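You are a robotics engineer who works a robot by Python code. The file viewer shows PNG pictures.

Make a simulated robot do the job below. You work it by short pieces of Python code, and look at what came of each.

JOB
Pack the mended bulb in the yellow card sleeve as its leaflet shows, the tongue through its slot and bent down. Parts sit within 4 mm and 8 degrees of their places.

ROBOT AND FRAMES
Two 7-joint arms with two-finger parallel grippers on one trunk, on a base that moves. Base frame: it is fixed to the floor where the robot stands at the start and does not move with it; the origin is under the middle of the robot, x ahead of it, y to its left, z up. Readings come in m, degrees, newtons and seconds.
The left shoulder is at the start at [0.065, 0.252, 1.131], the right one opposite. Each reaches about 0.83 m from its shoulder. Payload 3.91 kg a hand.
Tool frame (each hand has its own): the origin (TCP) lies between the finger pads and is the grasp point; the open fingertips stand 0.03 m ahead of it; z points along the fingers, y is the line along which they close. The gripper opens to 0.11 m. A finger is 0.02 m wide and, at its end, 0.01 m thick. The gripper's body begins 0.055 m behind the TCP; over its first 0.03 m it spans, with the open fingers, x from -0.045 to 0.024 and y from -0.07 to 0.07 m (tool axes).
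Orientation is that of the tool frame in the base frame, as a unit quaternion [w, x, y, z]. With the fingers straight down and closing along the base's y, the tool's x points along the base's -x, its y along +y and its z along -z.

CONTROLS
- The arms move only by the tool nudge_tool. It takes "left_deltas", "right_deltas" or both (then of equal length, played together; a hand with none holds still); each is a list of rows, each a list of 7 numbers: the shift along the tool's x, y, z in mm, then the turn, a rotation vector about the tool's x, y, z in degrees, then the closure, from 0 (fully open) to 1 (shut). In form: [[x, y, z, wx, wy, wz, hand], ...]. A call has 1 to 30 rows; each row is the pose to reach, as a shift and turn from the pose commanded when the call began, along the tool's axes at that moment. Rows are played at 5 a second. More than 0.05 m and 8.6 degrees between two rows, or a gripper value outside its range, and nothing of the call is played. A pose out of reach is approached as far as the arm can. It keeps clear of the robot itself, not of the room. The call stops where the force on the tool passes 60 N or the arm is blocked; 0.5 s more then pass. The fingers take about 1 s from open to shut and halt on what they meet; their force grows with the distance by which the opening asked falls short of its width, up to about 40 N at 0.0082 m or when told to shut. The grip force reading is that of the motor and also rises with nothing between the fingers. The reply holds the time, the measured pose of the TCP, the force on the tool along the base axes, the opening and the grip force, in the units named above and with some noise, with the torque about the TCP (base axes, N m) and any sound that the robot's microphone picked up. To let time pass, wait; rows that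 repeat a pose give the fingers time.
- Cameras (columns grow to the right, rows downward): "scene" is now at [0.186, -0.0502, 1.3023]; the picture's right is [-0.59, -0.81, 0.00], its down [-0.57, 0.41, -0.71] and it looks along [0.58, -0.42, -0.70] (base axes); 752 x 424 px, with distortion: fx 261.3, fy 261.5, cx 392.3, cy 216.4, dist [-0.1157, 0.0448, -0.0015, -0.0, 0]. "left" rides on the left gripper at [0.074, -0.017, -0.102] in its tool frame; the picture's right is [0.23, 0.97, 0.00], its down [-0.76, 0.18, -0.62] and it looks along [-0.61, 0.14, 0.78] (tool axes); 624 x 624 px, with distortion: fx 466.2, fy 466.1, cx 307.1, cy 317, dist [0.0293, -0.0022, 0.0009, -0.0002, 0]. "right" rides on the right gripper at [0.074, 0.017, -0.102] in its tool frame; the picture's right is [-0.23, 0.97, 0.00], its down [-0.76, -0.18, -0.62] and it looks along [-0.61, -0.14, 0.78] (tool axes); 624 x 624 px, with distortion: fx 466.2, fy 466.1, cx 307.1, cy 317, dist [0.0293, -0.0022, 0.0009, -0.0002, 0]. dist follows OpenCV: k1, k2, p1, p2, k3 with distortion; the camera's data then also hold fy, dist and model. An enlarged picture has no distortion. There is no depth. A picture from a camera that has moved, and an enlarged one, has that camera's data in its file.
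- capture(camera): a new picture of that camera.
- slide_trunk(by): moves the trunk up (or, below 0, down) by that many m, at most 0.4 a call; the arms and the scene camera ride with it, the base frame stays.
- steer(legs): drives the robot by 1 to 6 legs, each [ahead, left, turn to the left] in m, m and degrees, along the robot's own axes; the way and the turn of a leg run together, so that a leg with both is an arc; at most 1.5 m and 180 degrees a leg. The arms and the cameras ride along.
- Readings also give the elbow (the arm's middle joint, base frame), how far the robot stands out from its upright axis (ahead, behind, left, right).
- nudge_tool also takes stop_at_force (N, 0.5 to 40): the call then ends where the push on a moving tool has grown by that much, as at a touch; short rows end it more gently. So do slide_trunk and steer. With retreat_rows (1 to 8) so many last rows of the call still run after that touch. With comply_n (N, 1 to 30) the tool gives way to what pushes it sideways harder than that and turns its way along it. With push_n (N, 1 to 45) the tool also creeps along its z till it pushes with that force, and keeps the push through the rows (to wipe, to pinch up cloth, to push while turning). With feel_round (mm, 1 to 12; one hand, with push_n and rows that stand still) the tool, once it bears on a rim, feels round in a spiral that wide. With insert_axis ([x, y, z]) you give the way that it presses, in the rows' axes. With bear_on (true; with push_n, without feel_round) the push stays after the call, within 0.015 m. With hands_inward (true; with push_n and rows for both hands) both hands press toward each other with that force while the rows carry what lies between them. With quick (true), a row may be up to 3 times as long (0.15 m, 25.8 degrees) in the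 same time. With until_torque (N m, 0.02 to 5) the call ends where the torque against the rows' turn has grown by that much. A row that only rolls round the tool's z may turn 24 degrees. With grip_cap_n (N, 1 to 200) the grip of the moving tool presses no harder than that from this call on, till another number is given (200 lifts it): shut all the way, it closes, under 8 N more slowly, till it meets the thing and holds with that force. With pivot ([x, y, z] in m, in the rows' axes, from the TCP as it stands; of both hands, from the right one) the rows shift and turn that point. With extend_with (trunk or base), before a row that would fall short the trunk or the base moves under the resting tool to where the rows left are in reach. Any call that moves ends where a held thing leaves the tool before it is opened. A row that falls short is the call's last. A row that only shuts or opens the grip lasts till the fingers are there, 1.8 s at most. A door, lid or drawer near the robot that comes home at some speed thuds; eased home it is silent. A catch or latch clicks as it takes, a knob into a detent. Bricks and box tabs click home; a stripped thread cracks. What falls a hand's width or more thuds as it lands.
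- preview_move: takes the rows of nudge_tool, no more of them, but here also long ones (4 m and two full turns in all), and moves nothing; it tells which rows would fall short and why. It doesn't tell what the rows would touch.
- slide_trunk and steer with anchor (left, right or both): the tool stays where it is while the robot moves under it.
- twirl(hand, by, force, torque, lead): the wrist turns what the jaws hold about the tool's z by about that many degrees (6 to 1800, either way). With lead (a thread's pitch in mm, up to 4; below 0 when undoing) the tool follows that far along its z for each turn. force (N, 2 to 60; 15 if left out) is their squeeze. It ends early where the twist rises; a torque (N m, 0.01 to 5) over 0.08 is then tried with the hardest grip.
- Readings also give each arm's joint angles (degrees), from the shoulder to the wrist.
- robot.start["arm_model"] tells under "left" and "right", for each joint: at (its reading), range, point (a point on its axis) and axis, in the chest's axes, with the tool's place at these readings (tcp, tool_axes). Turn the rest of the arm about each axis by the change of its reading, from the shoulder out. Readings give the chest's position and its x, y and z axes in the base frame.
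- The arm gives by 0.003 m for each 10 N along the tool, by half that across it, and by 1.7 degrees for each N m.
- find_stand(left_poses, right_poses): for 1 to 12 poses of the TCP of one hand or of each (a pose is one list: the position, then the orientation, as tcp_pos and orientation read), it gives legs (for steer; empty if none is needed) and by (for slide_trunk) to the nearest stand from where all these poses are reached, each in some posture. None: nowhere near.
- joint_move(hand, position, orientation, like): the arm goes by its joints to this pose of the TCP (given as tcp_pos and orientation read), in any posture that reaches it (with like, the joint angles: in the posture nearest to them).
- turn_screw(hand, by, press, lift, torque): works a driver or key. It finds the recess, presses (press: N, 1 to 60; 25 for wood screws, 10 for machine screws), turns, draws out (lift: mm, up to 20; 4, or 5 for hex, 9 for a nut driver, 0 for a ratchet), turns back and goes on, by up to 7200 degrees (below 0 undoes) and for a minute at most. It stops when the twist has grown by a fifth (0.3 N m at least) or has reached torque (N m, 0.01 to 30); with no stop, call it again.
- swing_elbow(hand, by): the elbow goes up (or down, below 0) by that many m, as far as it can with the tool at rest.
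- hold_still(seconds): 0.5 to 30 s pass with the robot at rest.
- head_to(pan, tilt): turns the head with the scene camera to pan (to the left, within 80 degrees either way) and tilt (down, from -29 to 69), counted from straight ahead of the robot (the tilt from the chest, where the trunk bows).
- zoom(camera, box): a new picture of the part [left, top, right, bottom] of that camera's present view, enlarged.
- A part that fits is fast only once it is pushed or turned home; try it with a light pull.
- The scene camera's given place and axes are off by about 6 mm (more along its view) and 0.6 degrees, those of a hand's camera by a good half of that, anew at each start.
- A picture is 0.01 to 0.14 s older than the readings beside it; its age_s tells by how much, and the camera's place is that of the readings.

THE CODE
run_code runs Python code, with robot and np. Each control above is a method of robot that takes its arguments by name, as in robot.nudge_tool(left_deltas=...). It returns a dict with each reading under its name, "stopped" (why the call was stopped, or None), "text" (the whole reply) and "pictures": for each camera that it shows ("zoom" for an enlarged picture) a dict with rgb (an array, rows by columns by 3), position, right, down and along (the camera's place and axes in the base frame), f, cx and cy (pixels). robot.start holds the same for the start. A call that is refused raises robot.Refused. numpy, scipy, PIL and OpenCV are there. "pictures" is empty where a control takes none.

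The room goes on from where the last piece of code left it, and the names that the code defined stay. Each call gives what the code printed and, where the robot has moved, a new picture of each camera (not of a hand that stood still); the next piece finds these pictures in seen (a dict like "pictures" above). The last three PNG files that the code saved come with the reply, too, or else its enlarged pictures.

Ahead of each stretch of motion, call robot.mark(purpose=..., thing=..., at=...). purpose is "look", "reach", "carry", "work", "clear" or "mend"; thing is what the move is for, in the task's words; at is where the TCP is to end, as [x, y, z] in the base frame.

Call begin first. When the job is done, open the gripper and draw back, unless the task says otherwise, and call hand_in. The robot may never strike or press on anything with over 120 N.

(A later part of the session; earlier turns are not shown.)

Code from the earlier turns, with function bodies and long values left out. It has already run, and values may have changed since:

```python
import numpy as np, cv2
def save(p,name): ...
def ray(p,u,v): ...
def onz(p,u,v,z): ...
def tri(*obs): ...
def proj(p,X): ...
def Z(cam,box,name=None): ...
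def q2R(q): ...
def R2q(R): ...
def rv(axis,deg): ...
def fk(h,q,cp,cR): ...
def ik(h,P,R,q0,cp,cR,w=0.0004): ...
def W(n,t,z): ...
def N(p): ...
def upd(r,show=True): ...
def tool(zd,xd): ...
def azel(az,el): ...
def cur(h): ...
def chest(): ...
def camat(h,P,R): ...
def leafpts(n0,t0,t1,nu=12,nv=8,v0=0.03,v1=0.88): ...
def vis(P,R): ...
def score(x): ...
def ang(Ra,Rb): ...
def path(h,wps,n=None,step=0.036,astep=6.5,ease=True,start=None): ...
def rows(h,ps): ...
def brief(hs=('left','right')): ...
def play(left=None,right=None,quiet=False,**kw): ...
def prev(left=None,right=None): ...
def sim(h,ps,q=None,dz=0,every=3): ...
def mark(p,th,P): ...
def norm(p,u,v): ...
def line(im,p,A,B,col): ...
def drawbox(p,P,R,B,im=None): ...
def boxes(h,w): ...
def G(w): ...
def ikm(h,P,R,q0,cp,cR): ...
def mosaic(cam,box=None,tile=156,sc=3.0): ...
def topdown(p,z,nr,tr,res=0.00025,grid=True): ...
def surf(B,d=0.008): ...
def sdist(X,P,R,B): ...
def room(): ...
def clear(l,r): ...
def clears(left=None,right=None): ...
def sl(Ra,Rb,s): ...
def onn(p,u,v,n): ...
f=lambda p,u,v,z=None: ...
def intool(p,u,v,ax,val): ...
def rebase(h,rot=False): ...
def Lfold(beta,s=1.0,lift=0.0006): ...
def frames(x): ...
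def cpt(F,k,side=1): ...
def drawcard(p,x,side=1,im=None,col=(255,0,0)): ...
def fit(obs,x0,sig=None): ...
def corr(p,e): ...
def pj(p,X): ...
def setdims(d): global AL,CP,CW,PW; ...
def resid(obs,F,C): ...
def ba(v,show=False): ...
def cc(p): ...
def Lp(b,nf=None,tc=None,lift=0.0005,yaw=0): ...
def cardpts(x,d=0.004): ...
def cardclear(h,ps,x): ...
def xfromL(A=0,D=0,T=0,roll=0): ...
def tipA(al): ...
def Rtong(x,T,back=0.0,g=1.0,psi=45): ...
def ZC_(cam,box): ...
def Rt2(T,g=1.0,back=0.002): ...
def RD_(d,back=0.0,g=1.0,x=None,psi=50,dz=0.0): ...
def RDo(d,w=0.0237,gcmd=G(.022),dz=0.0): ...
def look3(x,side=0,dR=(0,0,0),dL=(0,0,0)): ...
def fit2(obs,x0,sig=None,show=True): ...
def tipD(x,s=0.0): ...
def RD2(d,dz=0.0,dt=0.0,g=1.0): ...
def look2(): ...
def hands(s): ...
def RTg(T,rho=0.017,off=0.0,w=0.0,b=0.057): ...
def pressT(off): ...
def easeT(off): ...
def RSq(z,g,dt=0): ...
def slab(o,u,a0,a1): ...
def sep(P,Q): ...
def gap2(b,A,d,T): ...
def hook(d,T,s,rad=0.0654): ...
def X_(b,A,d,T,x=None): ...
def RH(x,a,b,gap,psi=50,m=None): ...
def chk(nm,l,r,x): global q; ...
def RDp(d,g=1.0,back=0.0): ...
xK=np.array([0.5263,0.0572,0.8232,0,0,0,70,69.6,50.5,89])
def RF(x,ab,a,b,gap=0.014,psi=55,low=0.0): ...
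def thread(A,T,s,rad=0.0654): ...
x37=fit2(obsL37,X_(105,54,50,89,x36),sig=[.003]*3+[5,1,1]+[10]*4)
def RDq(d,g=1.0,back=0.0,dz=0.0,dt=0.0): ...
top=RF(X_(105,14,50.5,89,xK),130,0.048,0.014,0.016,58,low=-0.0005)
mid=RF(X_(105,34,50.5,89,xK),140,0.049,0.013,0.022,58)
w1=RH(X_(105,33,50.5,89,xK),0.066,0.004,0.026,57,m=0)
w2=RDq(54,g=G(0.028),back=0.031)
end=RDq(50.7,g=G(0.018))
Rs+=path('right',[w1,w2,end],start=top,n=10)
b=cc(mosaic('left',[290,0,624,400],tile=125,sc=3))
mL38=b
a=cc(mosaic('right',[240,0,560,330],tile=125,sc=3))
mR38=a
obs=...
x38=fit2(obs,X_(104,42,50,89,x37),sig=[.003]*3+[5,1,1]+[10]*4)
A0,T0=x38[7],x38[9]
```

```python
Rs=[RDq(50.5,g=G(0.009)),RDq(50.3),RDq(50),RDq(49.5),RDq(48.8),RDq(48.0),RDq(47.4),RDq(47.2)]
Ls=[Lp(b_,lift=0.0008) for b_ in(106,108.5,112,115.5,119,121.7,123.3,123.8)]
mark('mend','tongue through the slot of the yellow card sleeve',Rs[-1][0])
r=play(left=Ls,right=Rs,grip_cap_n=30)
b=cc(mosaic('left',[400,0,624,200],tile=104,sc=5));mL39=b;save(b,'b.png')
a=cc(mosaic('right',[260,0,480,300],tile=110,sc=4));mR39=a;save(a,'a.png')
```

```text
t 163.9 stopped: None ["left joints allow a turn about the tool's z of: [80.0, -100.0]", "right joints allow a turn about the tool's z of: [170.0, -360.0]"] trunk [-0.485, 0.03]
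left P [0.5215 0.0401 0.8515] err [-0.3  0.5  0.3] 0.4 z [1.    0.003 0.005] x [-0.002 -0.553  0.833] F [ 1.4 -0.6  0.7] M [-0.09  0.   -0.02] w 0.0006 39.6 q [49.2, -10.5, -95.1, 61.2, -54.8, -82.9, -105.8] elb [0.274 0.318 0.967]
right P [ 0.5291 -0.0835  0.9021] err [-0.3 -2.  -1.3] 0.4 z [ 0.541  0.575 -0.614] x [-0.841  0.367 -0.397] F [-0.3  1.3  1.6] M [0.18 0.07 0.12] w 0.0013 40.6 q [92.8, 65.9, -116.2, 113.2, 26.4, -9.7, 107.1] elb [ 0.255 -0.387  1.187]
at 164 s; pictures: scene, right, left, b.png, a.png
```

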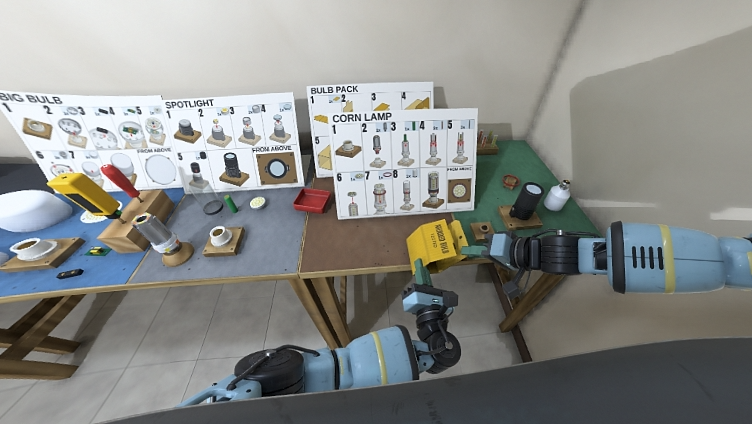

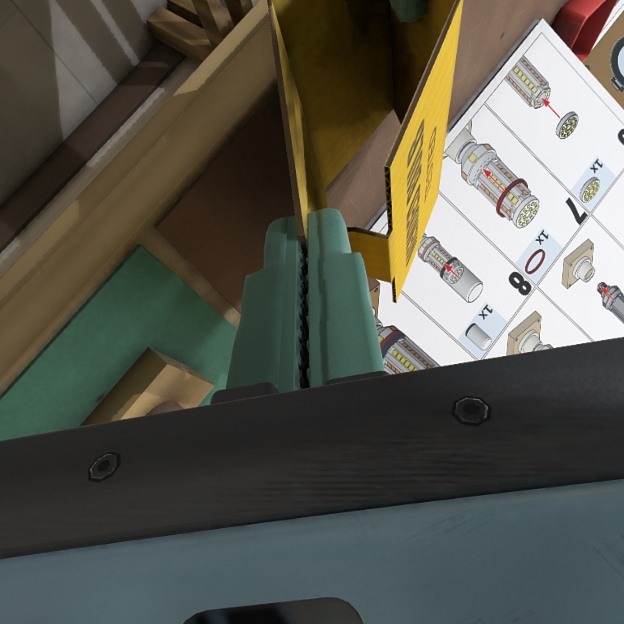

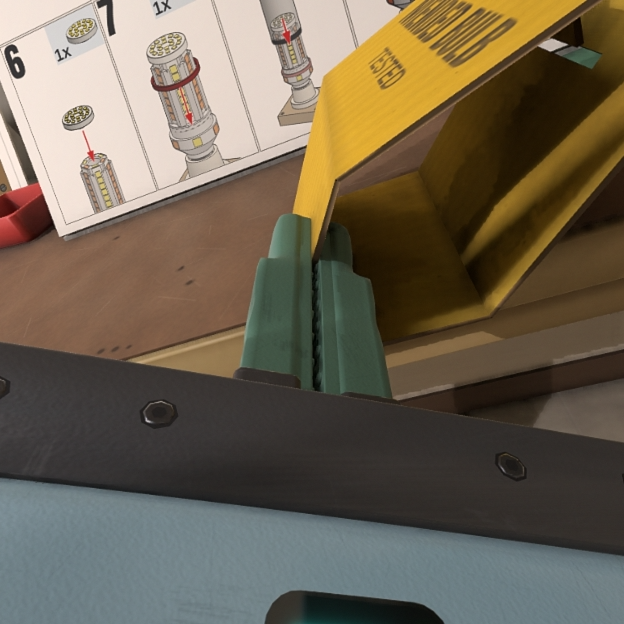

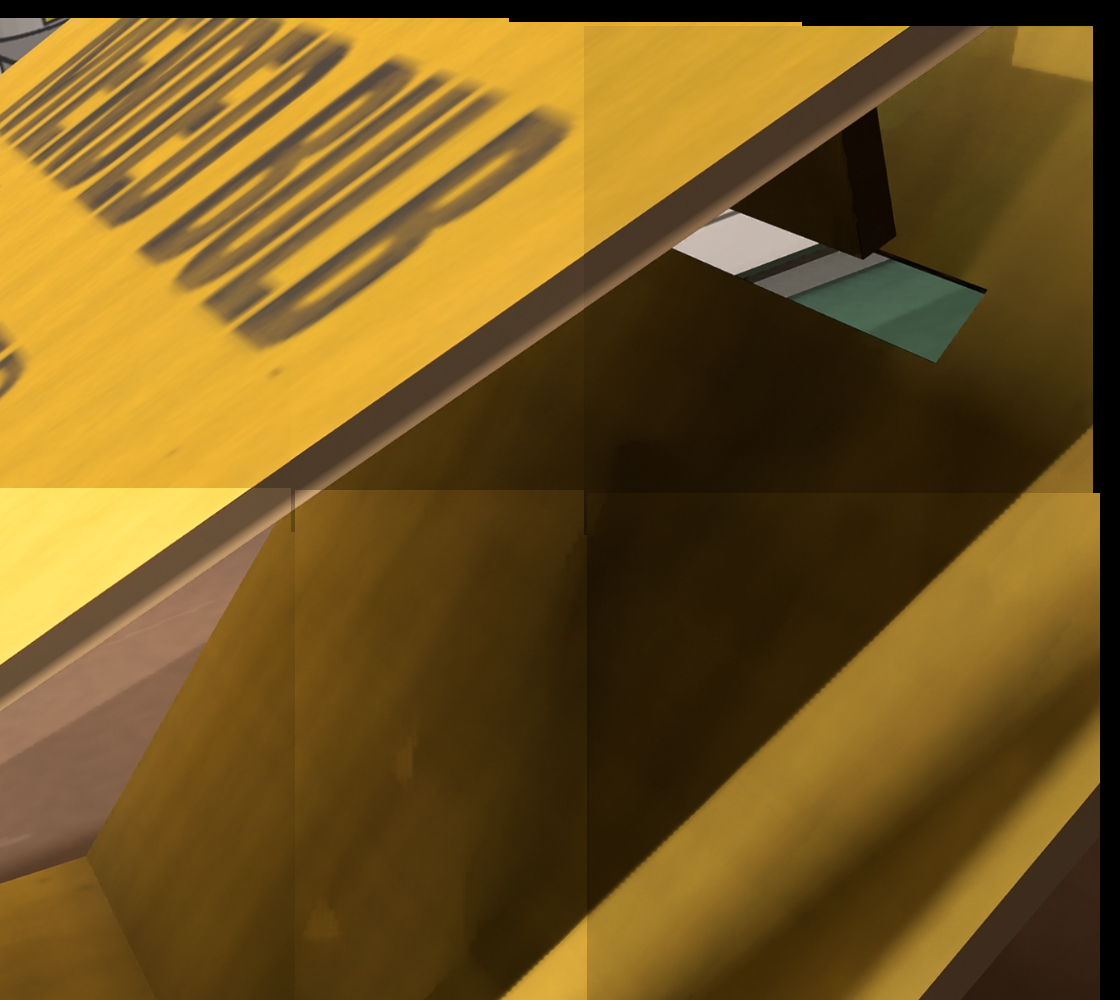

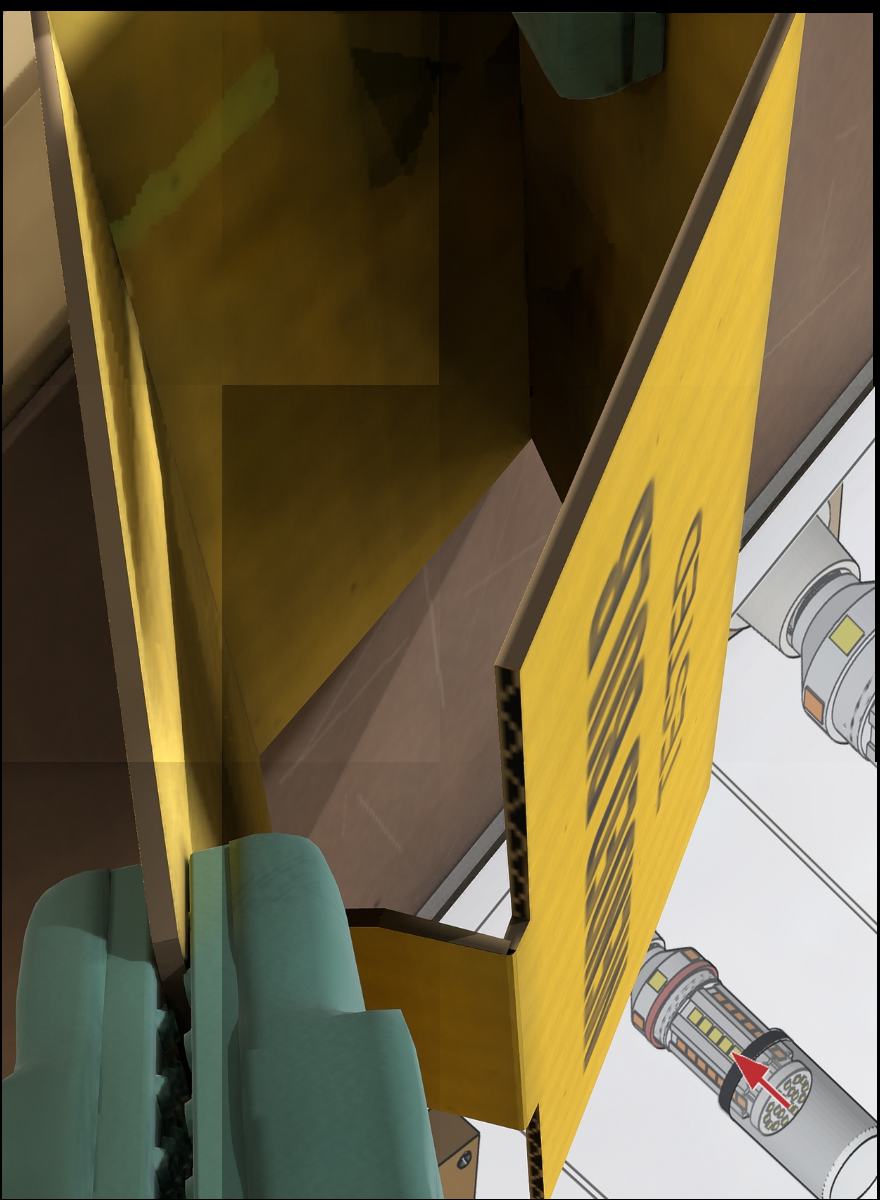

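```python
obs=[(mL39,('c1f','af'),(908,27),-1),(mL39,('c1f','af'),(988,27),1),(mL39,('c1f','af'),(0,664),-1),(mL39,('c1f','af'),(0,711),1),(mL39,('c1b','ab'),(72,19),-1),(mL39,'c3b',(86,856),1),(mL39,'s1',(987,289),1),(mL39,'s2',(936,364),1),(mL39,('s2','s4'),(672,249),1),(mL39,('c3f','fr'),(1099,783),1),(mL39,('c3f','fr'),(919,999),1),(mL39,'tf',(896,237),-1),(mL39,'tf',(863,260),1),
(mR39,'c2b',(531,437),1),(mR39,'c1b',(711,785),-1),(mR39,'c3b',(260,756),1),(mR39,'af',(495,665),1),(mR39,'af',(520,669),-1),(mR39,('c1f','af'),(776,14),1),(mR39,'tf2',(381,927),-1),(mR39,'tf2',(385,908),1),(mR39,'tcf',(509,954),-1),(mR39,'tcb',(521,1131),-1),(mR39,'fr',(177,938),1),(mR39,('c3f','fr'),(47,13),1)]
x39=fit2(obs,X_(123,40.5,46,88,x38),sig=[.003]*3+[5,1,1]+[10]*4)
print(tipD(x39))
for db,dd in((1,0),(2,0),(3,0),(4,-1),(5,-1),(6,-2),(8,-3),(10,-4)):
    x=x39.copy();x[6]+=db;x[8]+=dd;print(db,dd,tipD(x),round(gap2(*x[6:]),2))
```

```text
fit [0.5258 0.0577 0.8228] [  0.5  -0.4   0.6 122.4  40.7  47.5  87.1] res [-1.4  1.9 -1.3  1.3 -0.2 -0.5 -0.2 -0.4  1.2 -0.  -0.9 -0.4 -0.3 -0.1
 -1.   0.8  1.6 -0.5 -0.   1.2  0.8 -0.7 -0.1  0.1  1.5  0.2 -0.1  0.8
 -0.7 -1.2 -1.7 -0.3  0.  -0.4 -0.   0.3  0.1  0.1  0.2  0. ]
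[  1.7   3.9 117.7]
1 0 [  0.9   2.  118.7] 0.78
2 0 [  0.1   0.  119.7] 0.41
3 0 [ -0.8  -1.9 120.7] 0.14
4 -1 [ -1.6  -2.6 120.7] 0.39
5 -1 [ -2.5  -4.5 121.7] 0.14
6 -2 [ -3.3  -5.3 121.7] 0.37
8 -3 [ -5.   -8.  122.7] 0.29
10 -4 [ -6.8 -10.7 123.7] 0.06
at 164 s; pictures: none, as the robot has not moved
```

```python
seq=[(0.7,0),(1.8,-0.1),(3,-0.6),(4.4,-1.6),(5.8,-2.7),(7,-3.3)]
r=play(left=[Lp(123.8+a_,lift=0.0008) for a_,d_ in seq],right=[RDq(47.2+d_) for a_,d_ in seq])
b=cc(mosaic('left',[400,0,624,200],tile=104,sc=5));mL40=b;save(b,'b.png')
a=cc(mosaic('right',[240,0,480,320],tile=110,sc=3.5));mR40=a;save(a,'a.png')
```

```text
t 165.6 stopped: None ["left joints allow a turn about the tool's z of: [70.0, -60.0]", "right joints allow a turn about the tool's z of: [120.0, -360.0]"] trunk [-0.485, 0.03]
left P [0.5203 0.0378 0.8485] err [-1.5  1.4 -0.3] 0.3 z [1.    0.004 0.004] x [-0.    -0.652  0.758] F [ 2.1 -1.1  0.1] M [-0.03 -0.1   0.05] w 0.0006 40.0 q [49.5, -11.4, -95.9, 59.6, -54.0, -83.0, -112.0] elb [0.274 0.314 0.967]
right P [ 0.5294 -0.086   0.8984] err [-0.1 -0.  -0.6] 0.6 z [ 0.539  0.61  -0.581] x [-0.842  0.384 -0.378] F [-1.9 -1.2  3.2] M [0.16 0.05 0.16] w 0.0013 40.4 q [89.5, 66.6, -113.8, 111.2, 25.5, -5.3, 107.7] elb [ 0.248 -0.387  1.182]
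at 166 s; pictures: scene, right, left, b.png, a.png
```

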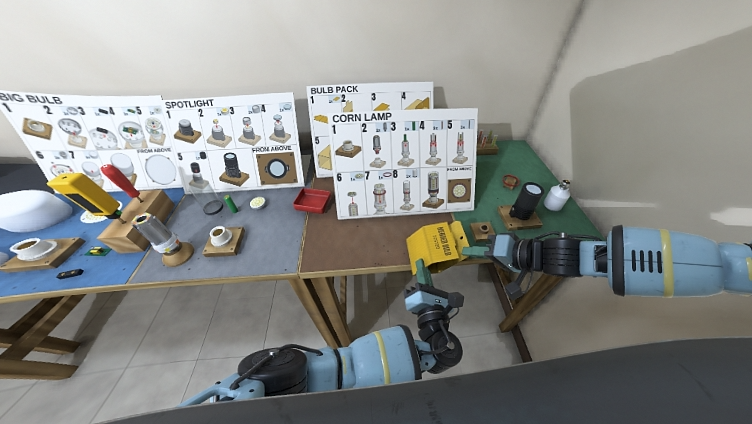

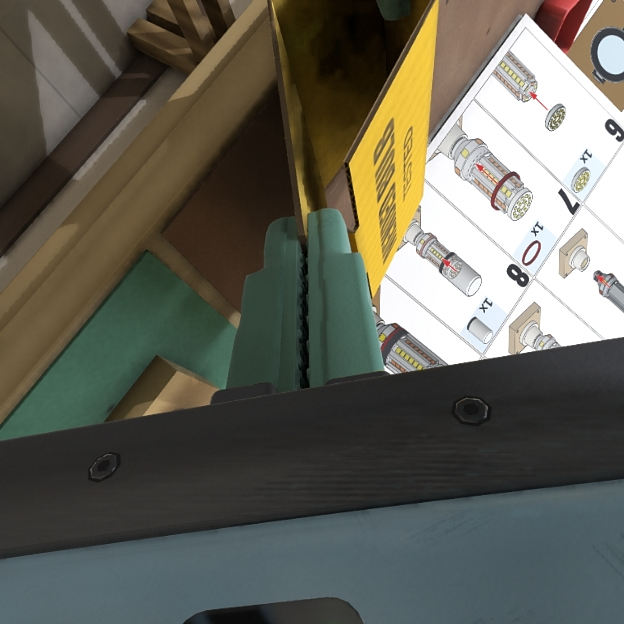

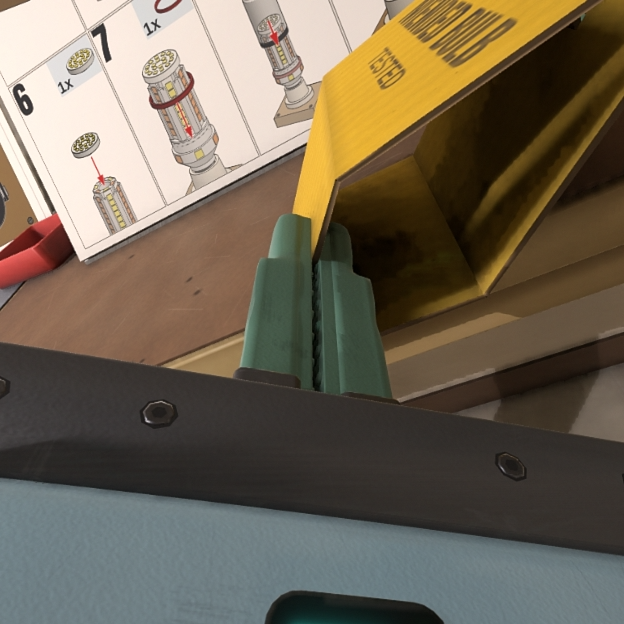

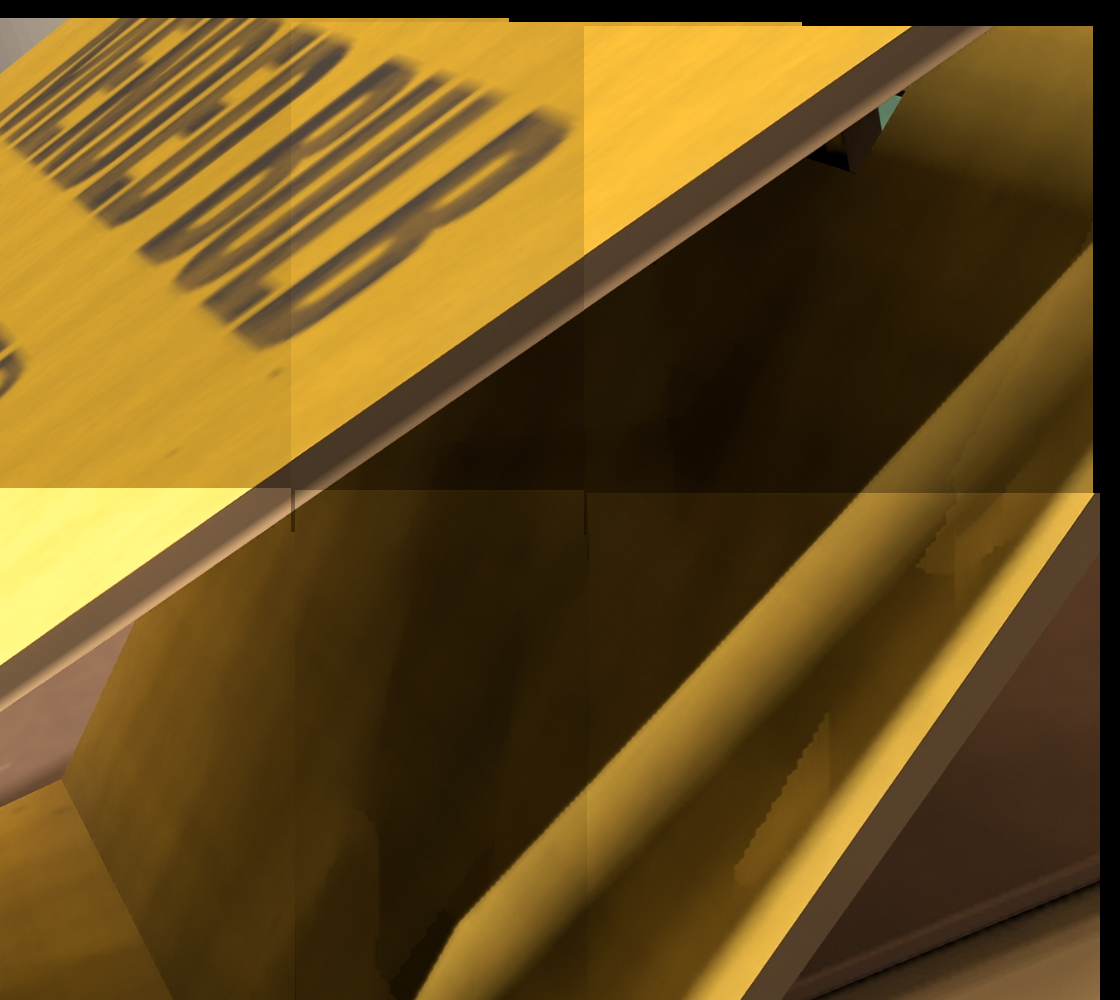

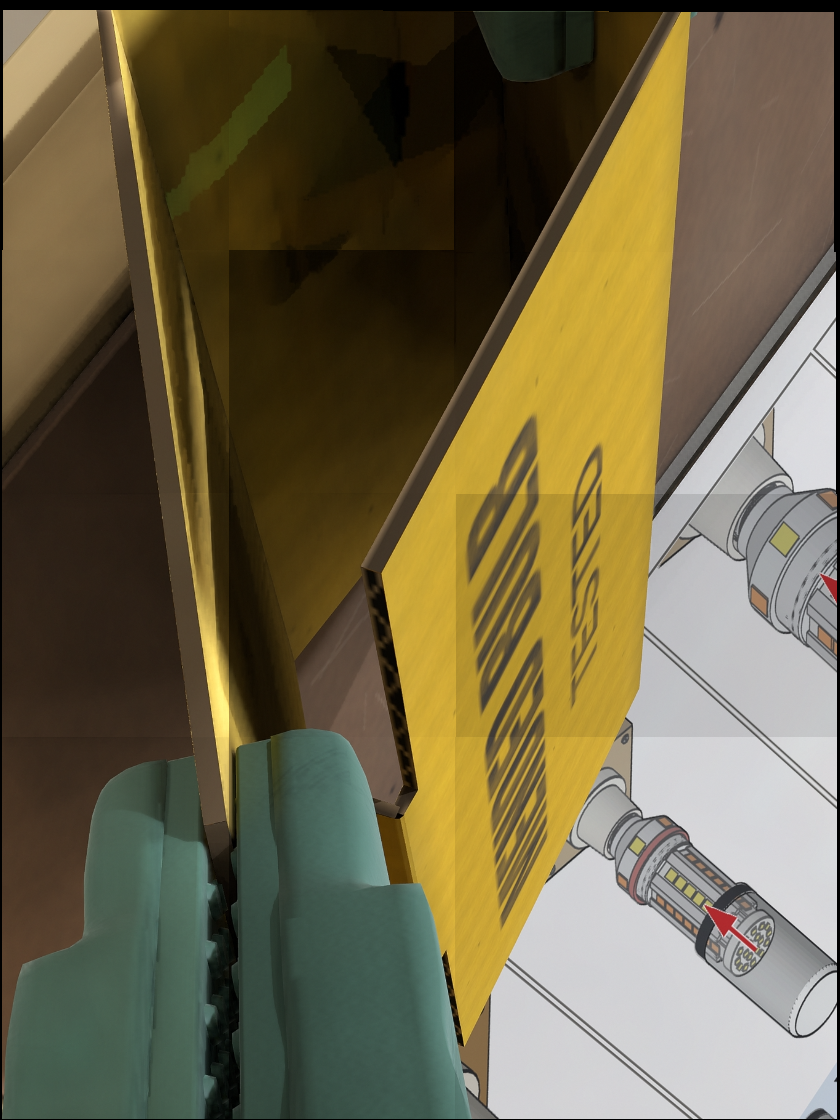

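```python
seq=[(132,43.2),(134.3,41.6),(137,39.6),(139.7,37.4),(141.8,35.8),(142.8,35.3)]
Ls=[Lp(a_,lift=0.0008) for a_,d_ in seq];Rs=[RDq(d_,dz=0.0004) for a_,d_ in seq]
clears(Ls,Rs);t_=robot.preview_move(left_deltas=rows('left',Ls),right_deltas=rows('right',Rs))['text'];print(t_)
if 'every row' in t_:
    mark('mend','tongue through the slot of the yellow card sleeve',Rs[-1][0])
    r=play(left=Ls,right=Rs,stop_at_force=10)
    b=cc(mosaic('left',[400,0,624,300],tile=110,sc=4));mL41=b;save(b,'b.png')
    a=cc(mosaic('right',[220,80,440,320],tile=110,sc=4.5));mR41=a;save(a,'a.png')
    c=ZC_('scene',[420,215,510,275]);save(c,'c.png')
```

```text
hand-hand [49, 49, 49, 50, 50, 50]
L-room [13, 12, 11, 10, 9, 9]
R-room [52, 50, 48, 46, 44, 43]
every row is in reach
t 167.4 stopped: None ["left joints allow a turn about the tool's z of: [40.0, -20.0]", "right joints allow a turn about the tool's z of: [110.0, -360.0]", 'heard: click'] trunk [-0.485, 0.03]
left P [0.5221 0.0317 0.8438] err [0.3 0.  0. ] 0.4 z [1.    0.002 0.004] x [-0.001 -0.793  0.609] F [ 0.5 -2.   3.5] M [-0.16 -0.02  0.1 ] w 0.0006 39.6 q [53.3, -13.6, -103.2, 56.6, -46.7, -85.6, -119.6] elb [0.285 0.303 0.982]
right P [ 0.5302 -0.0967  0.8861] err [ 0.7 -0.4 -0.8] 0.5 z [ 0.541  0.689 -0.482] x [-0.841  0.439 -0.316] F [-0.   0.6  0.1] M [ 0.03 -0.05 -0.03] w 0.0013 39.9 q [78.7, 67.4, -105.4, 105.1, 25.9, 6.7, 107.6] elb [ 0.238 -0.389  1.156]
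at 167 s; pictures: scene, right, left, b.png, a.png, c.png
```

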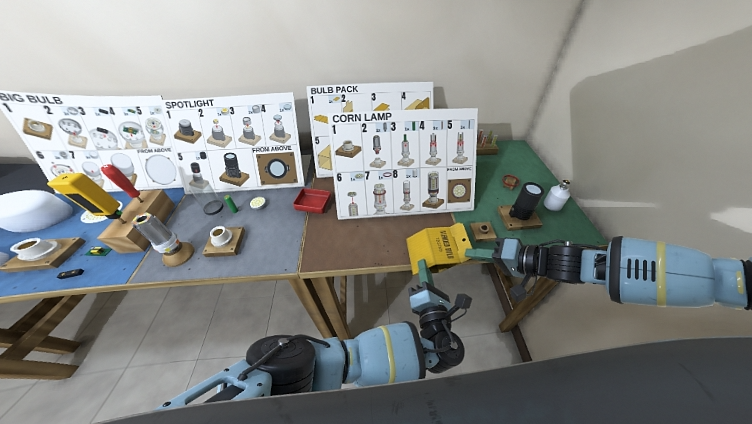

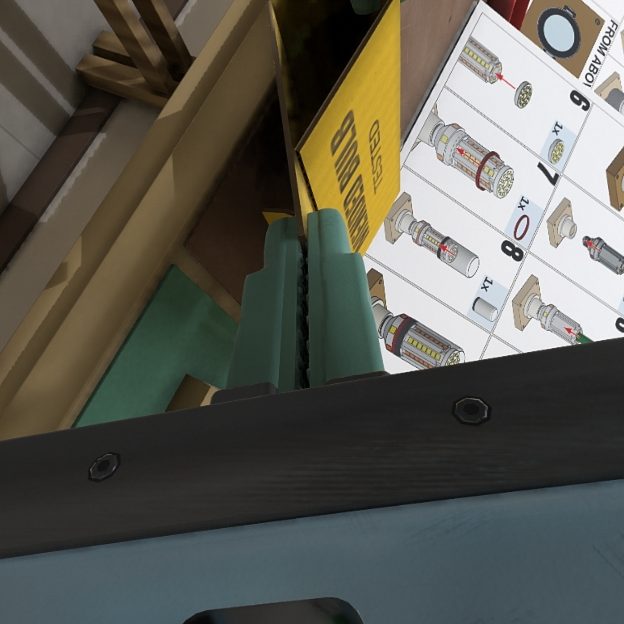

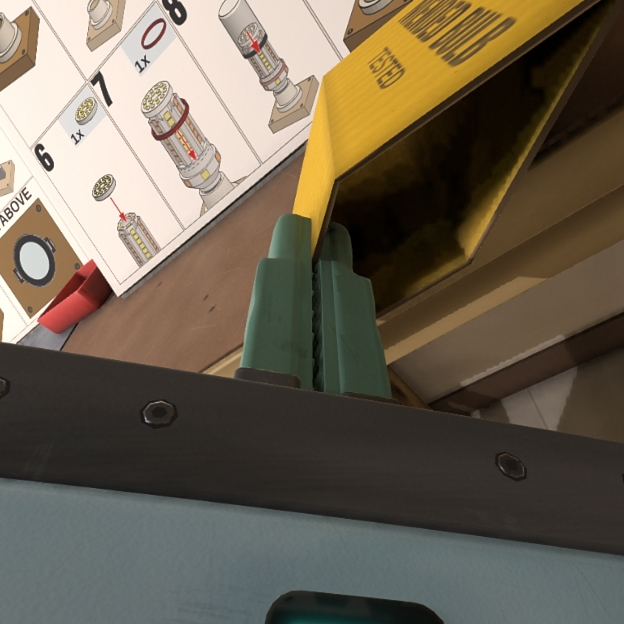

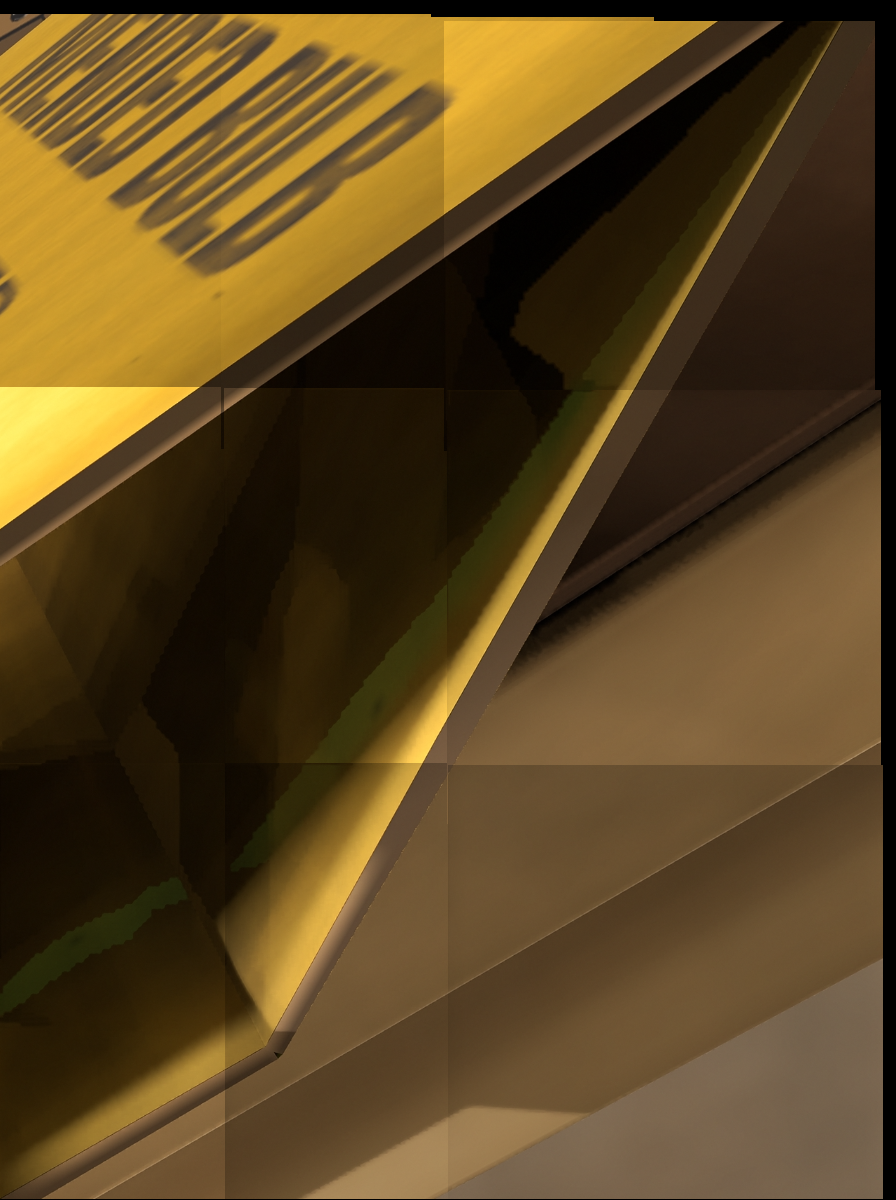

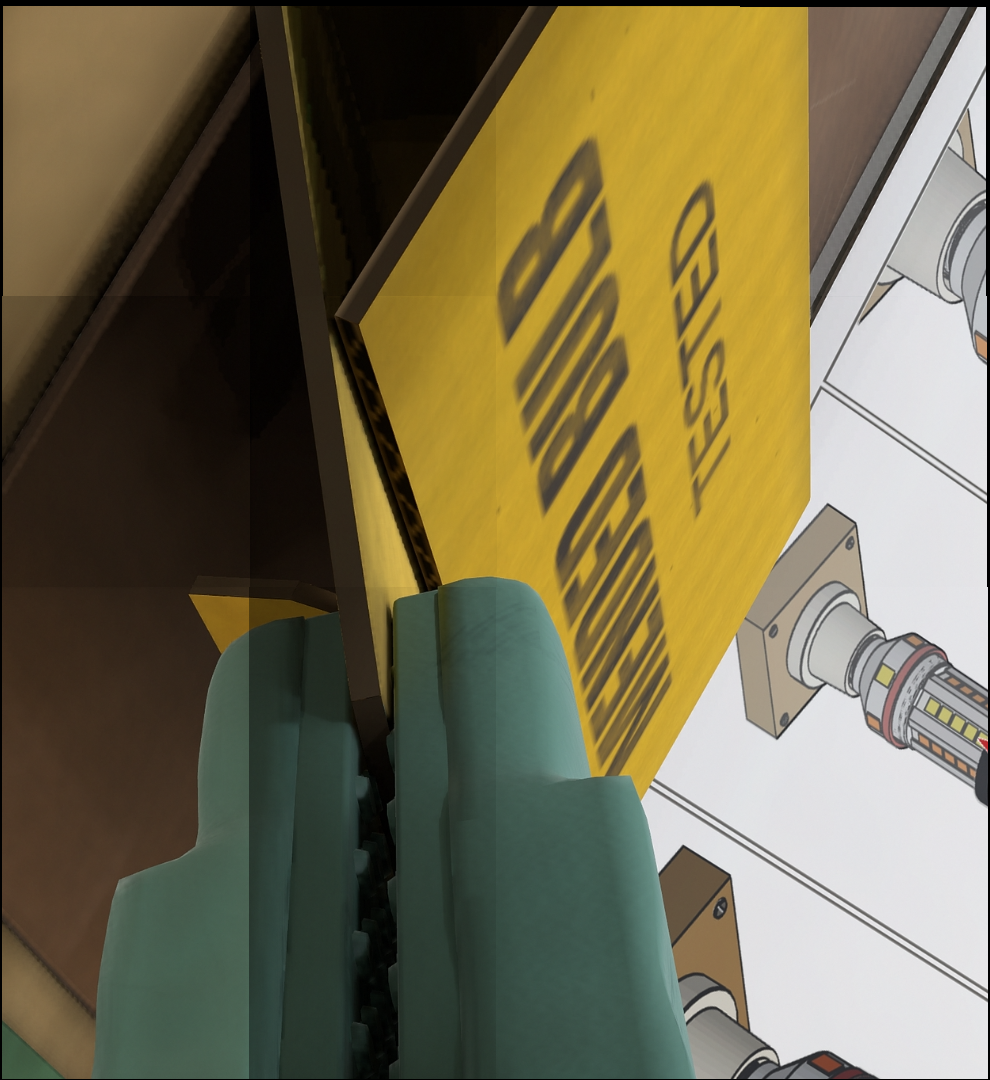

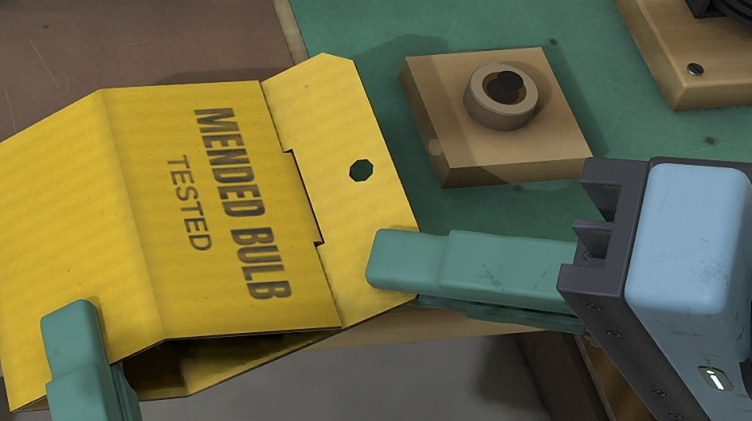

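```python
def dmax(b_):
    for d_ in np.arange(183-b_,172-b_,-0.1):
        g=[gap2(b_,A_,d_,80) for A_ in np.arange(177-b_,184-b_,0.15)]
        if max(g)>=-0.02: return round(d_,1),round(177-b_+0.15*int(np.argmax(g)),1)
print([(b_,dmax(b_)) for b_ in(141.8,135,125,115,100,90)])
seq=[(142.8,36.6),(142.2,39.0),(140.3,42.0),(137.5,45.0),(134,48.5),(130,52.5),(126,56.4),(122.5,59.8),(120.5,61.6)]
Ls=[Lp(a_,lift=0.001) for a_,d_ in seq];Rs=[RDq(d_,dz=0.0004) for a_,d_ in seq]
mark('mend','yellow card sleeve squared up',RDq(90)[0])
r=play(left=Ls,right=Rs,stop_at_force=18)
b=cc(mosaic('left',[290,0,624,400],tile=125,sc=3));mL42=b;save(b,'b.png')
a=cc(mosaic('right',[220,60,480,320],tile=110,sc=4));mR42=a;save(a,'a.png')
```

```text
[(141.8, (np.float64(36.9), 38.8)), (135, (np.float64(44.1), 45.1)), (125, (np.float64(54.4), 55.0)), (115, (np.float64(64.9), 64.4)), (100, (np.float64(80.0), 79.1)), (90, (np.float64(90.0), 90.0))]
t 170.0 stopped: None ["left joints allow a turn about the tool's z of: [80.0, -150.0]", "right joints allow a turn about the tool's z of: [170.0, -310.0]"] trunk [-0.485, 0.03]
left P [0.5216 0.0446 0.8511] err [-0.2  3.3 -1.3] 0.2 z [1.    0.001 0.003] x [-0.002 -0.507  0.862] F [ 0.6  2.1 -6.4] M [-0.02 -0.07 -0.04] w 0.0006 40.7 q [53.0, -10.2, -100.5, 62.4, -48.8, -85.8, -100.7] elb [0.289 0.321 0.974]
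right P [ 0.5297 -0.0612  0.9231] err [ 0.2 -1.7  3.6] 0.7 z [ 0.543  0.41  -0.733] x [-0.84   0.262 -0.476] F [-0.3 -2.1  5.8] M [0.55 0.02 0.08] w 0.0015 39.6 q [104.7, 60.0, -123.4, 120.1, 30.5, -28.9, 105.0] elb [ 0.289 -0.372  1.217]
at 170 s; pictures: scene, right, left, b.png, a.png
```

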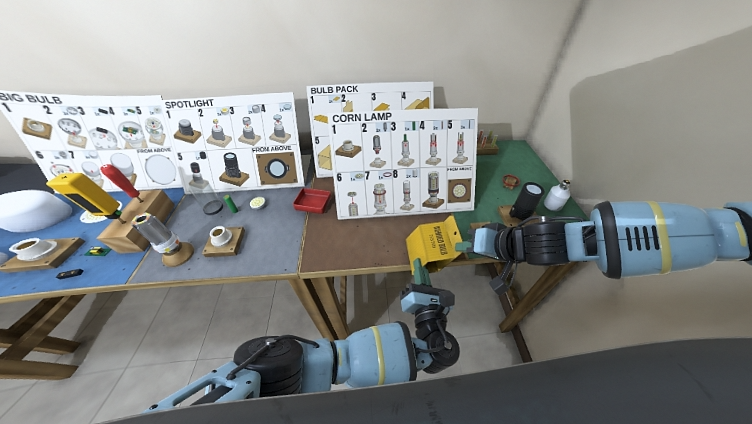

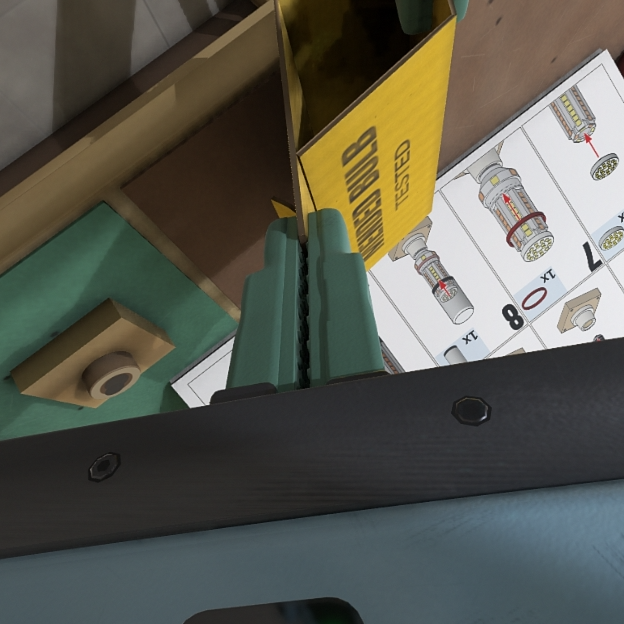

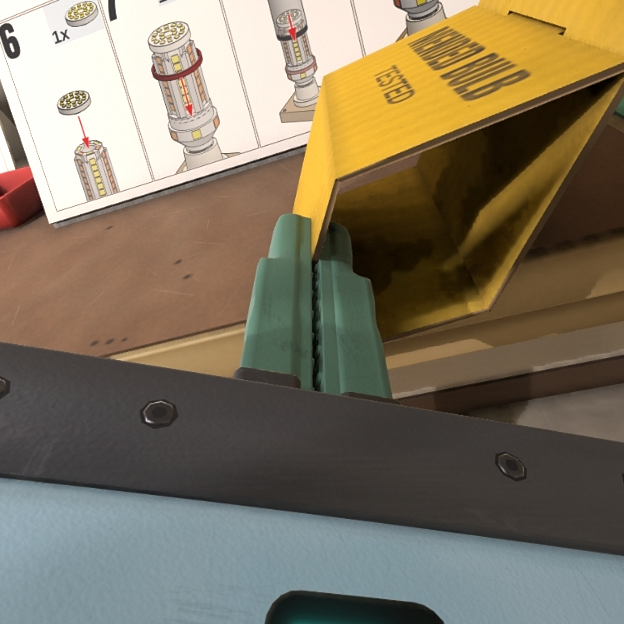

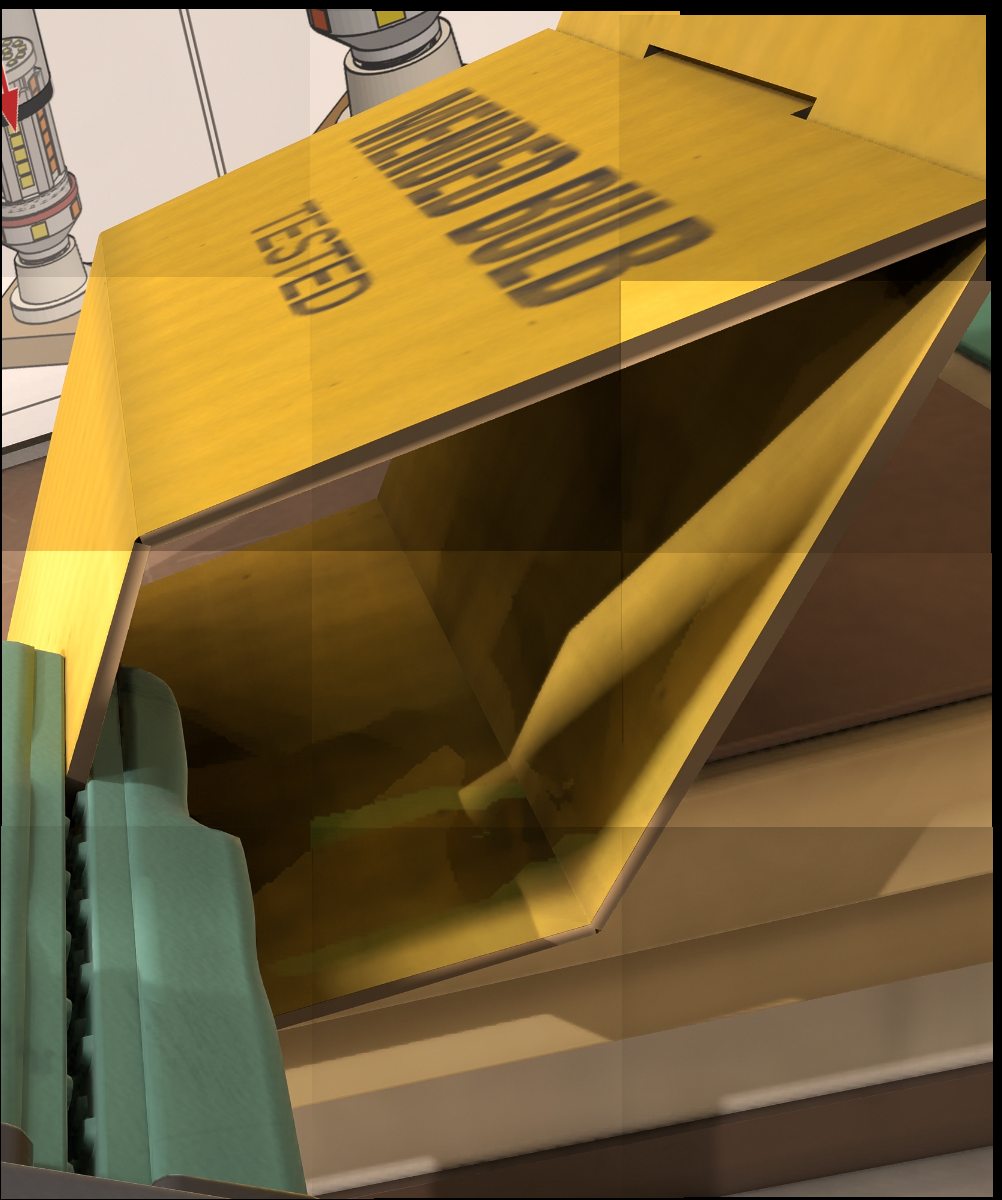

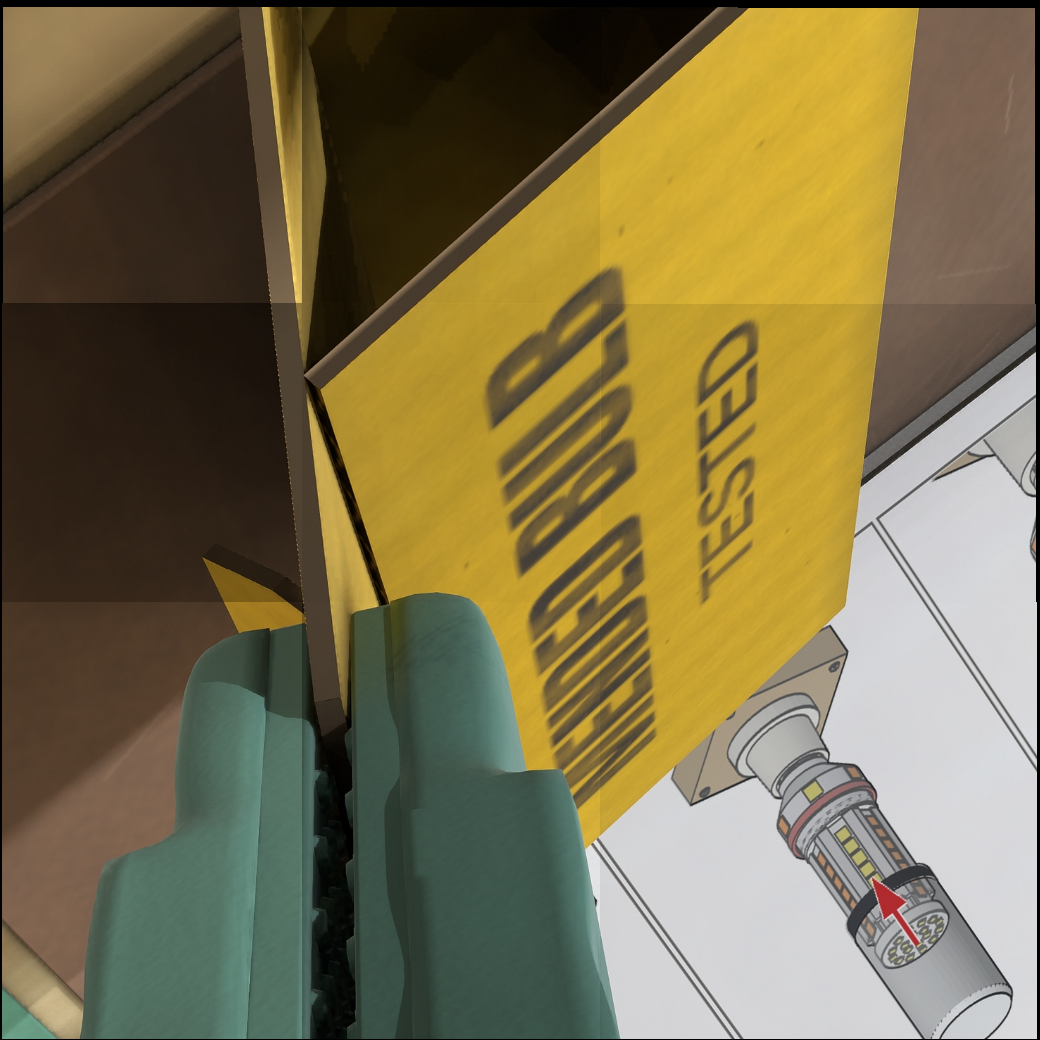

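```python
seq=[(119,62.8),(116,65.5),(112,69.3),(107.5,73.6),(103,78),(98.5,82.4),(94,86.8),(90.5,90.2),(89,91.6)]
Ls=[Lp(a_,lift=0.0015) for a_,d_ in seq];Rs=[RDq(d_,dz=-0.0015*min(1,(i+1)/5)) for i,(a_,d_) in enumerate(seq)]
clears(Ls,Rs);t_=robot.preview_move(left_deltas=rows('left',Ls),right_deltas=rows('right',Rs))['text'];print(t_)
if 'every row' in t_:
    r=play(left=Ls,right=Rs,stop_at_force=14)
    b=cc(mosaic('left',[290,0,624,420],tile=125,sc=3));mL43=b;save(b,'b.png')
    a=cc(mosaic('right',[240,0,560,300],tile=110,sc=3.3));mR43=a;save(a,'a.png')
```

```text
hand-hand [31, 30, 29, 28, 28, 28, 28, 28, 29]
L-room [18, 19, 21, 22, 23, 24, 25, 26, 26]
R-room [69, 70, 73, 75, 77, 78, 80, 80, 80]
every row is in reach
t 172.9 stopped: None ["left joints allow a turn about the tool's z of: [120.0, -230.0]", "right joints allow a turn about the tool's z of: [160.0, -290.0]"] trunk [-0.485, 0.03]
left P [0.5213 0.059  0.8564] err [-0.5  0.4 -1.1] 0.5 z [1.    0.003 0.   ] x [-0.    0.01  1.  ] F [ 2.9  0.1 -6.1] M [0.2  0.01 0.12] w 0.001 39.6 q [50.0, -6.4, -95.1, 67.5, -53.9, -84.0, -73.5] elb [0.281 0.344 0.964]
right P [ 0.5282 -0.0053  0.9334] err [-1.2 -0.3  2.8] 0.3 z [ 0.544 -0.018 -0.839] x [-0.839 -0.015 -0.544] F [-2.3  0.2  6.4] M [0.28 0.1  0.07] w 0.0015 39.8 q [111.5, 35.3, -125.5, 120.9, 41.3, -65.0, 104.4] elb [ 0.386 -0.264  1.251]
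at 173 s; pictures: scene, right, left, b.png, a.png
```

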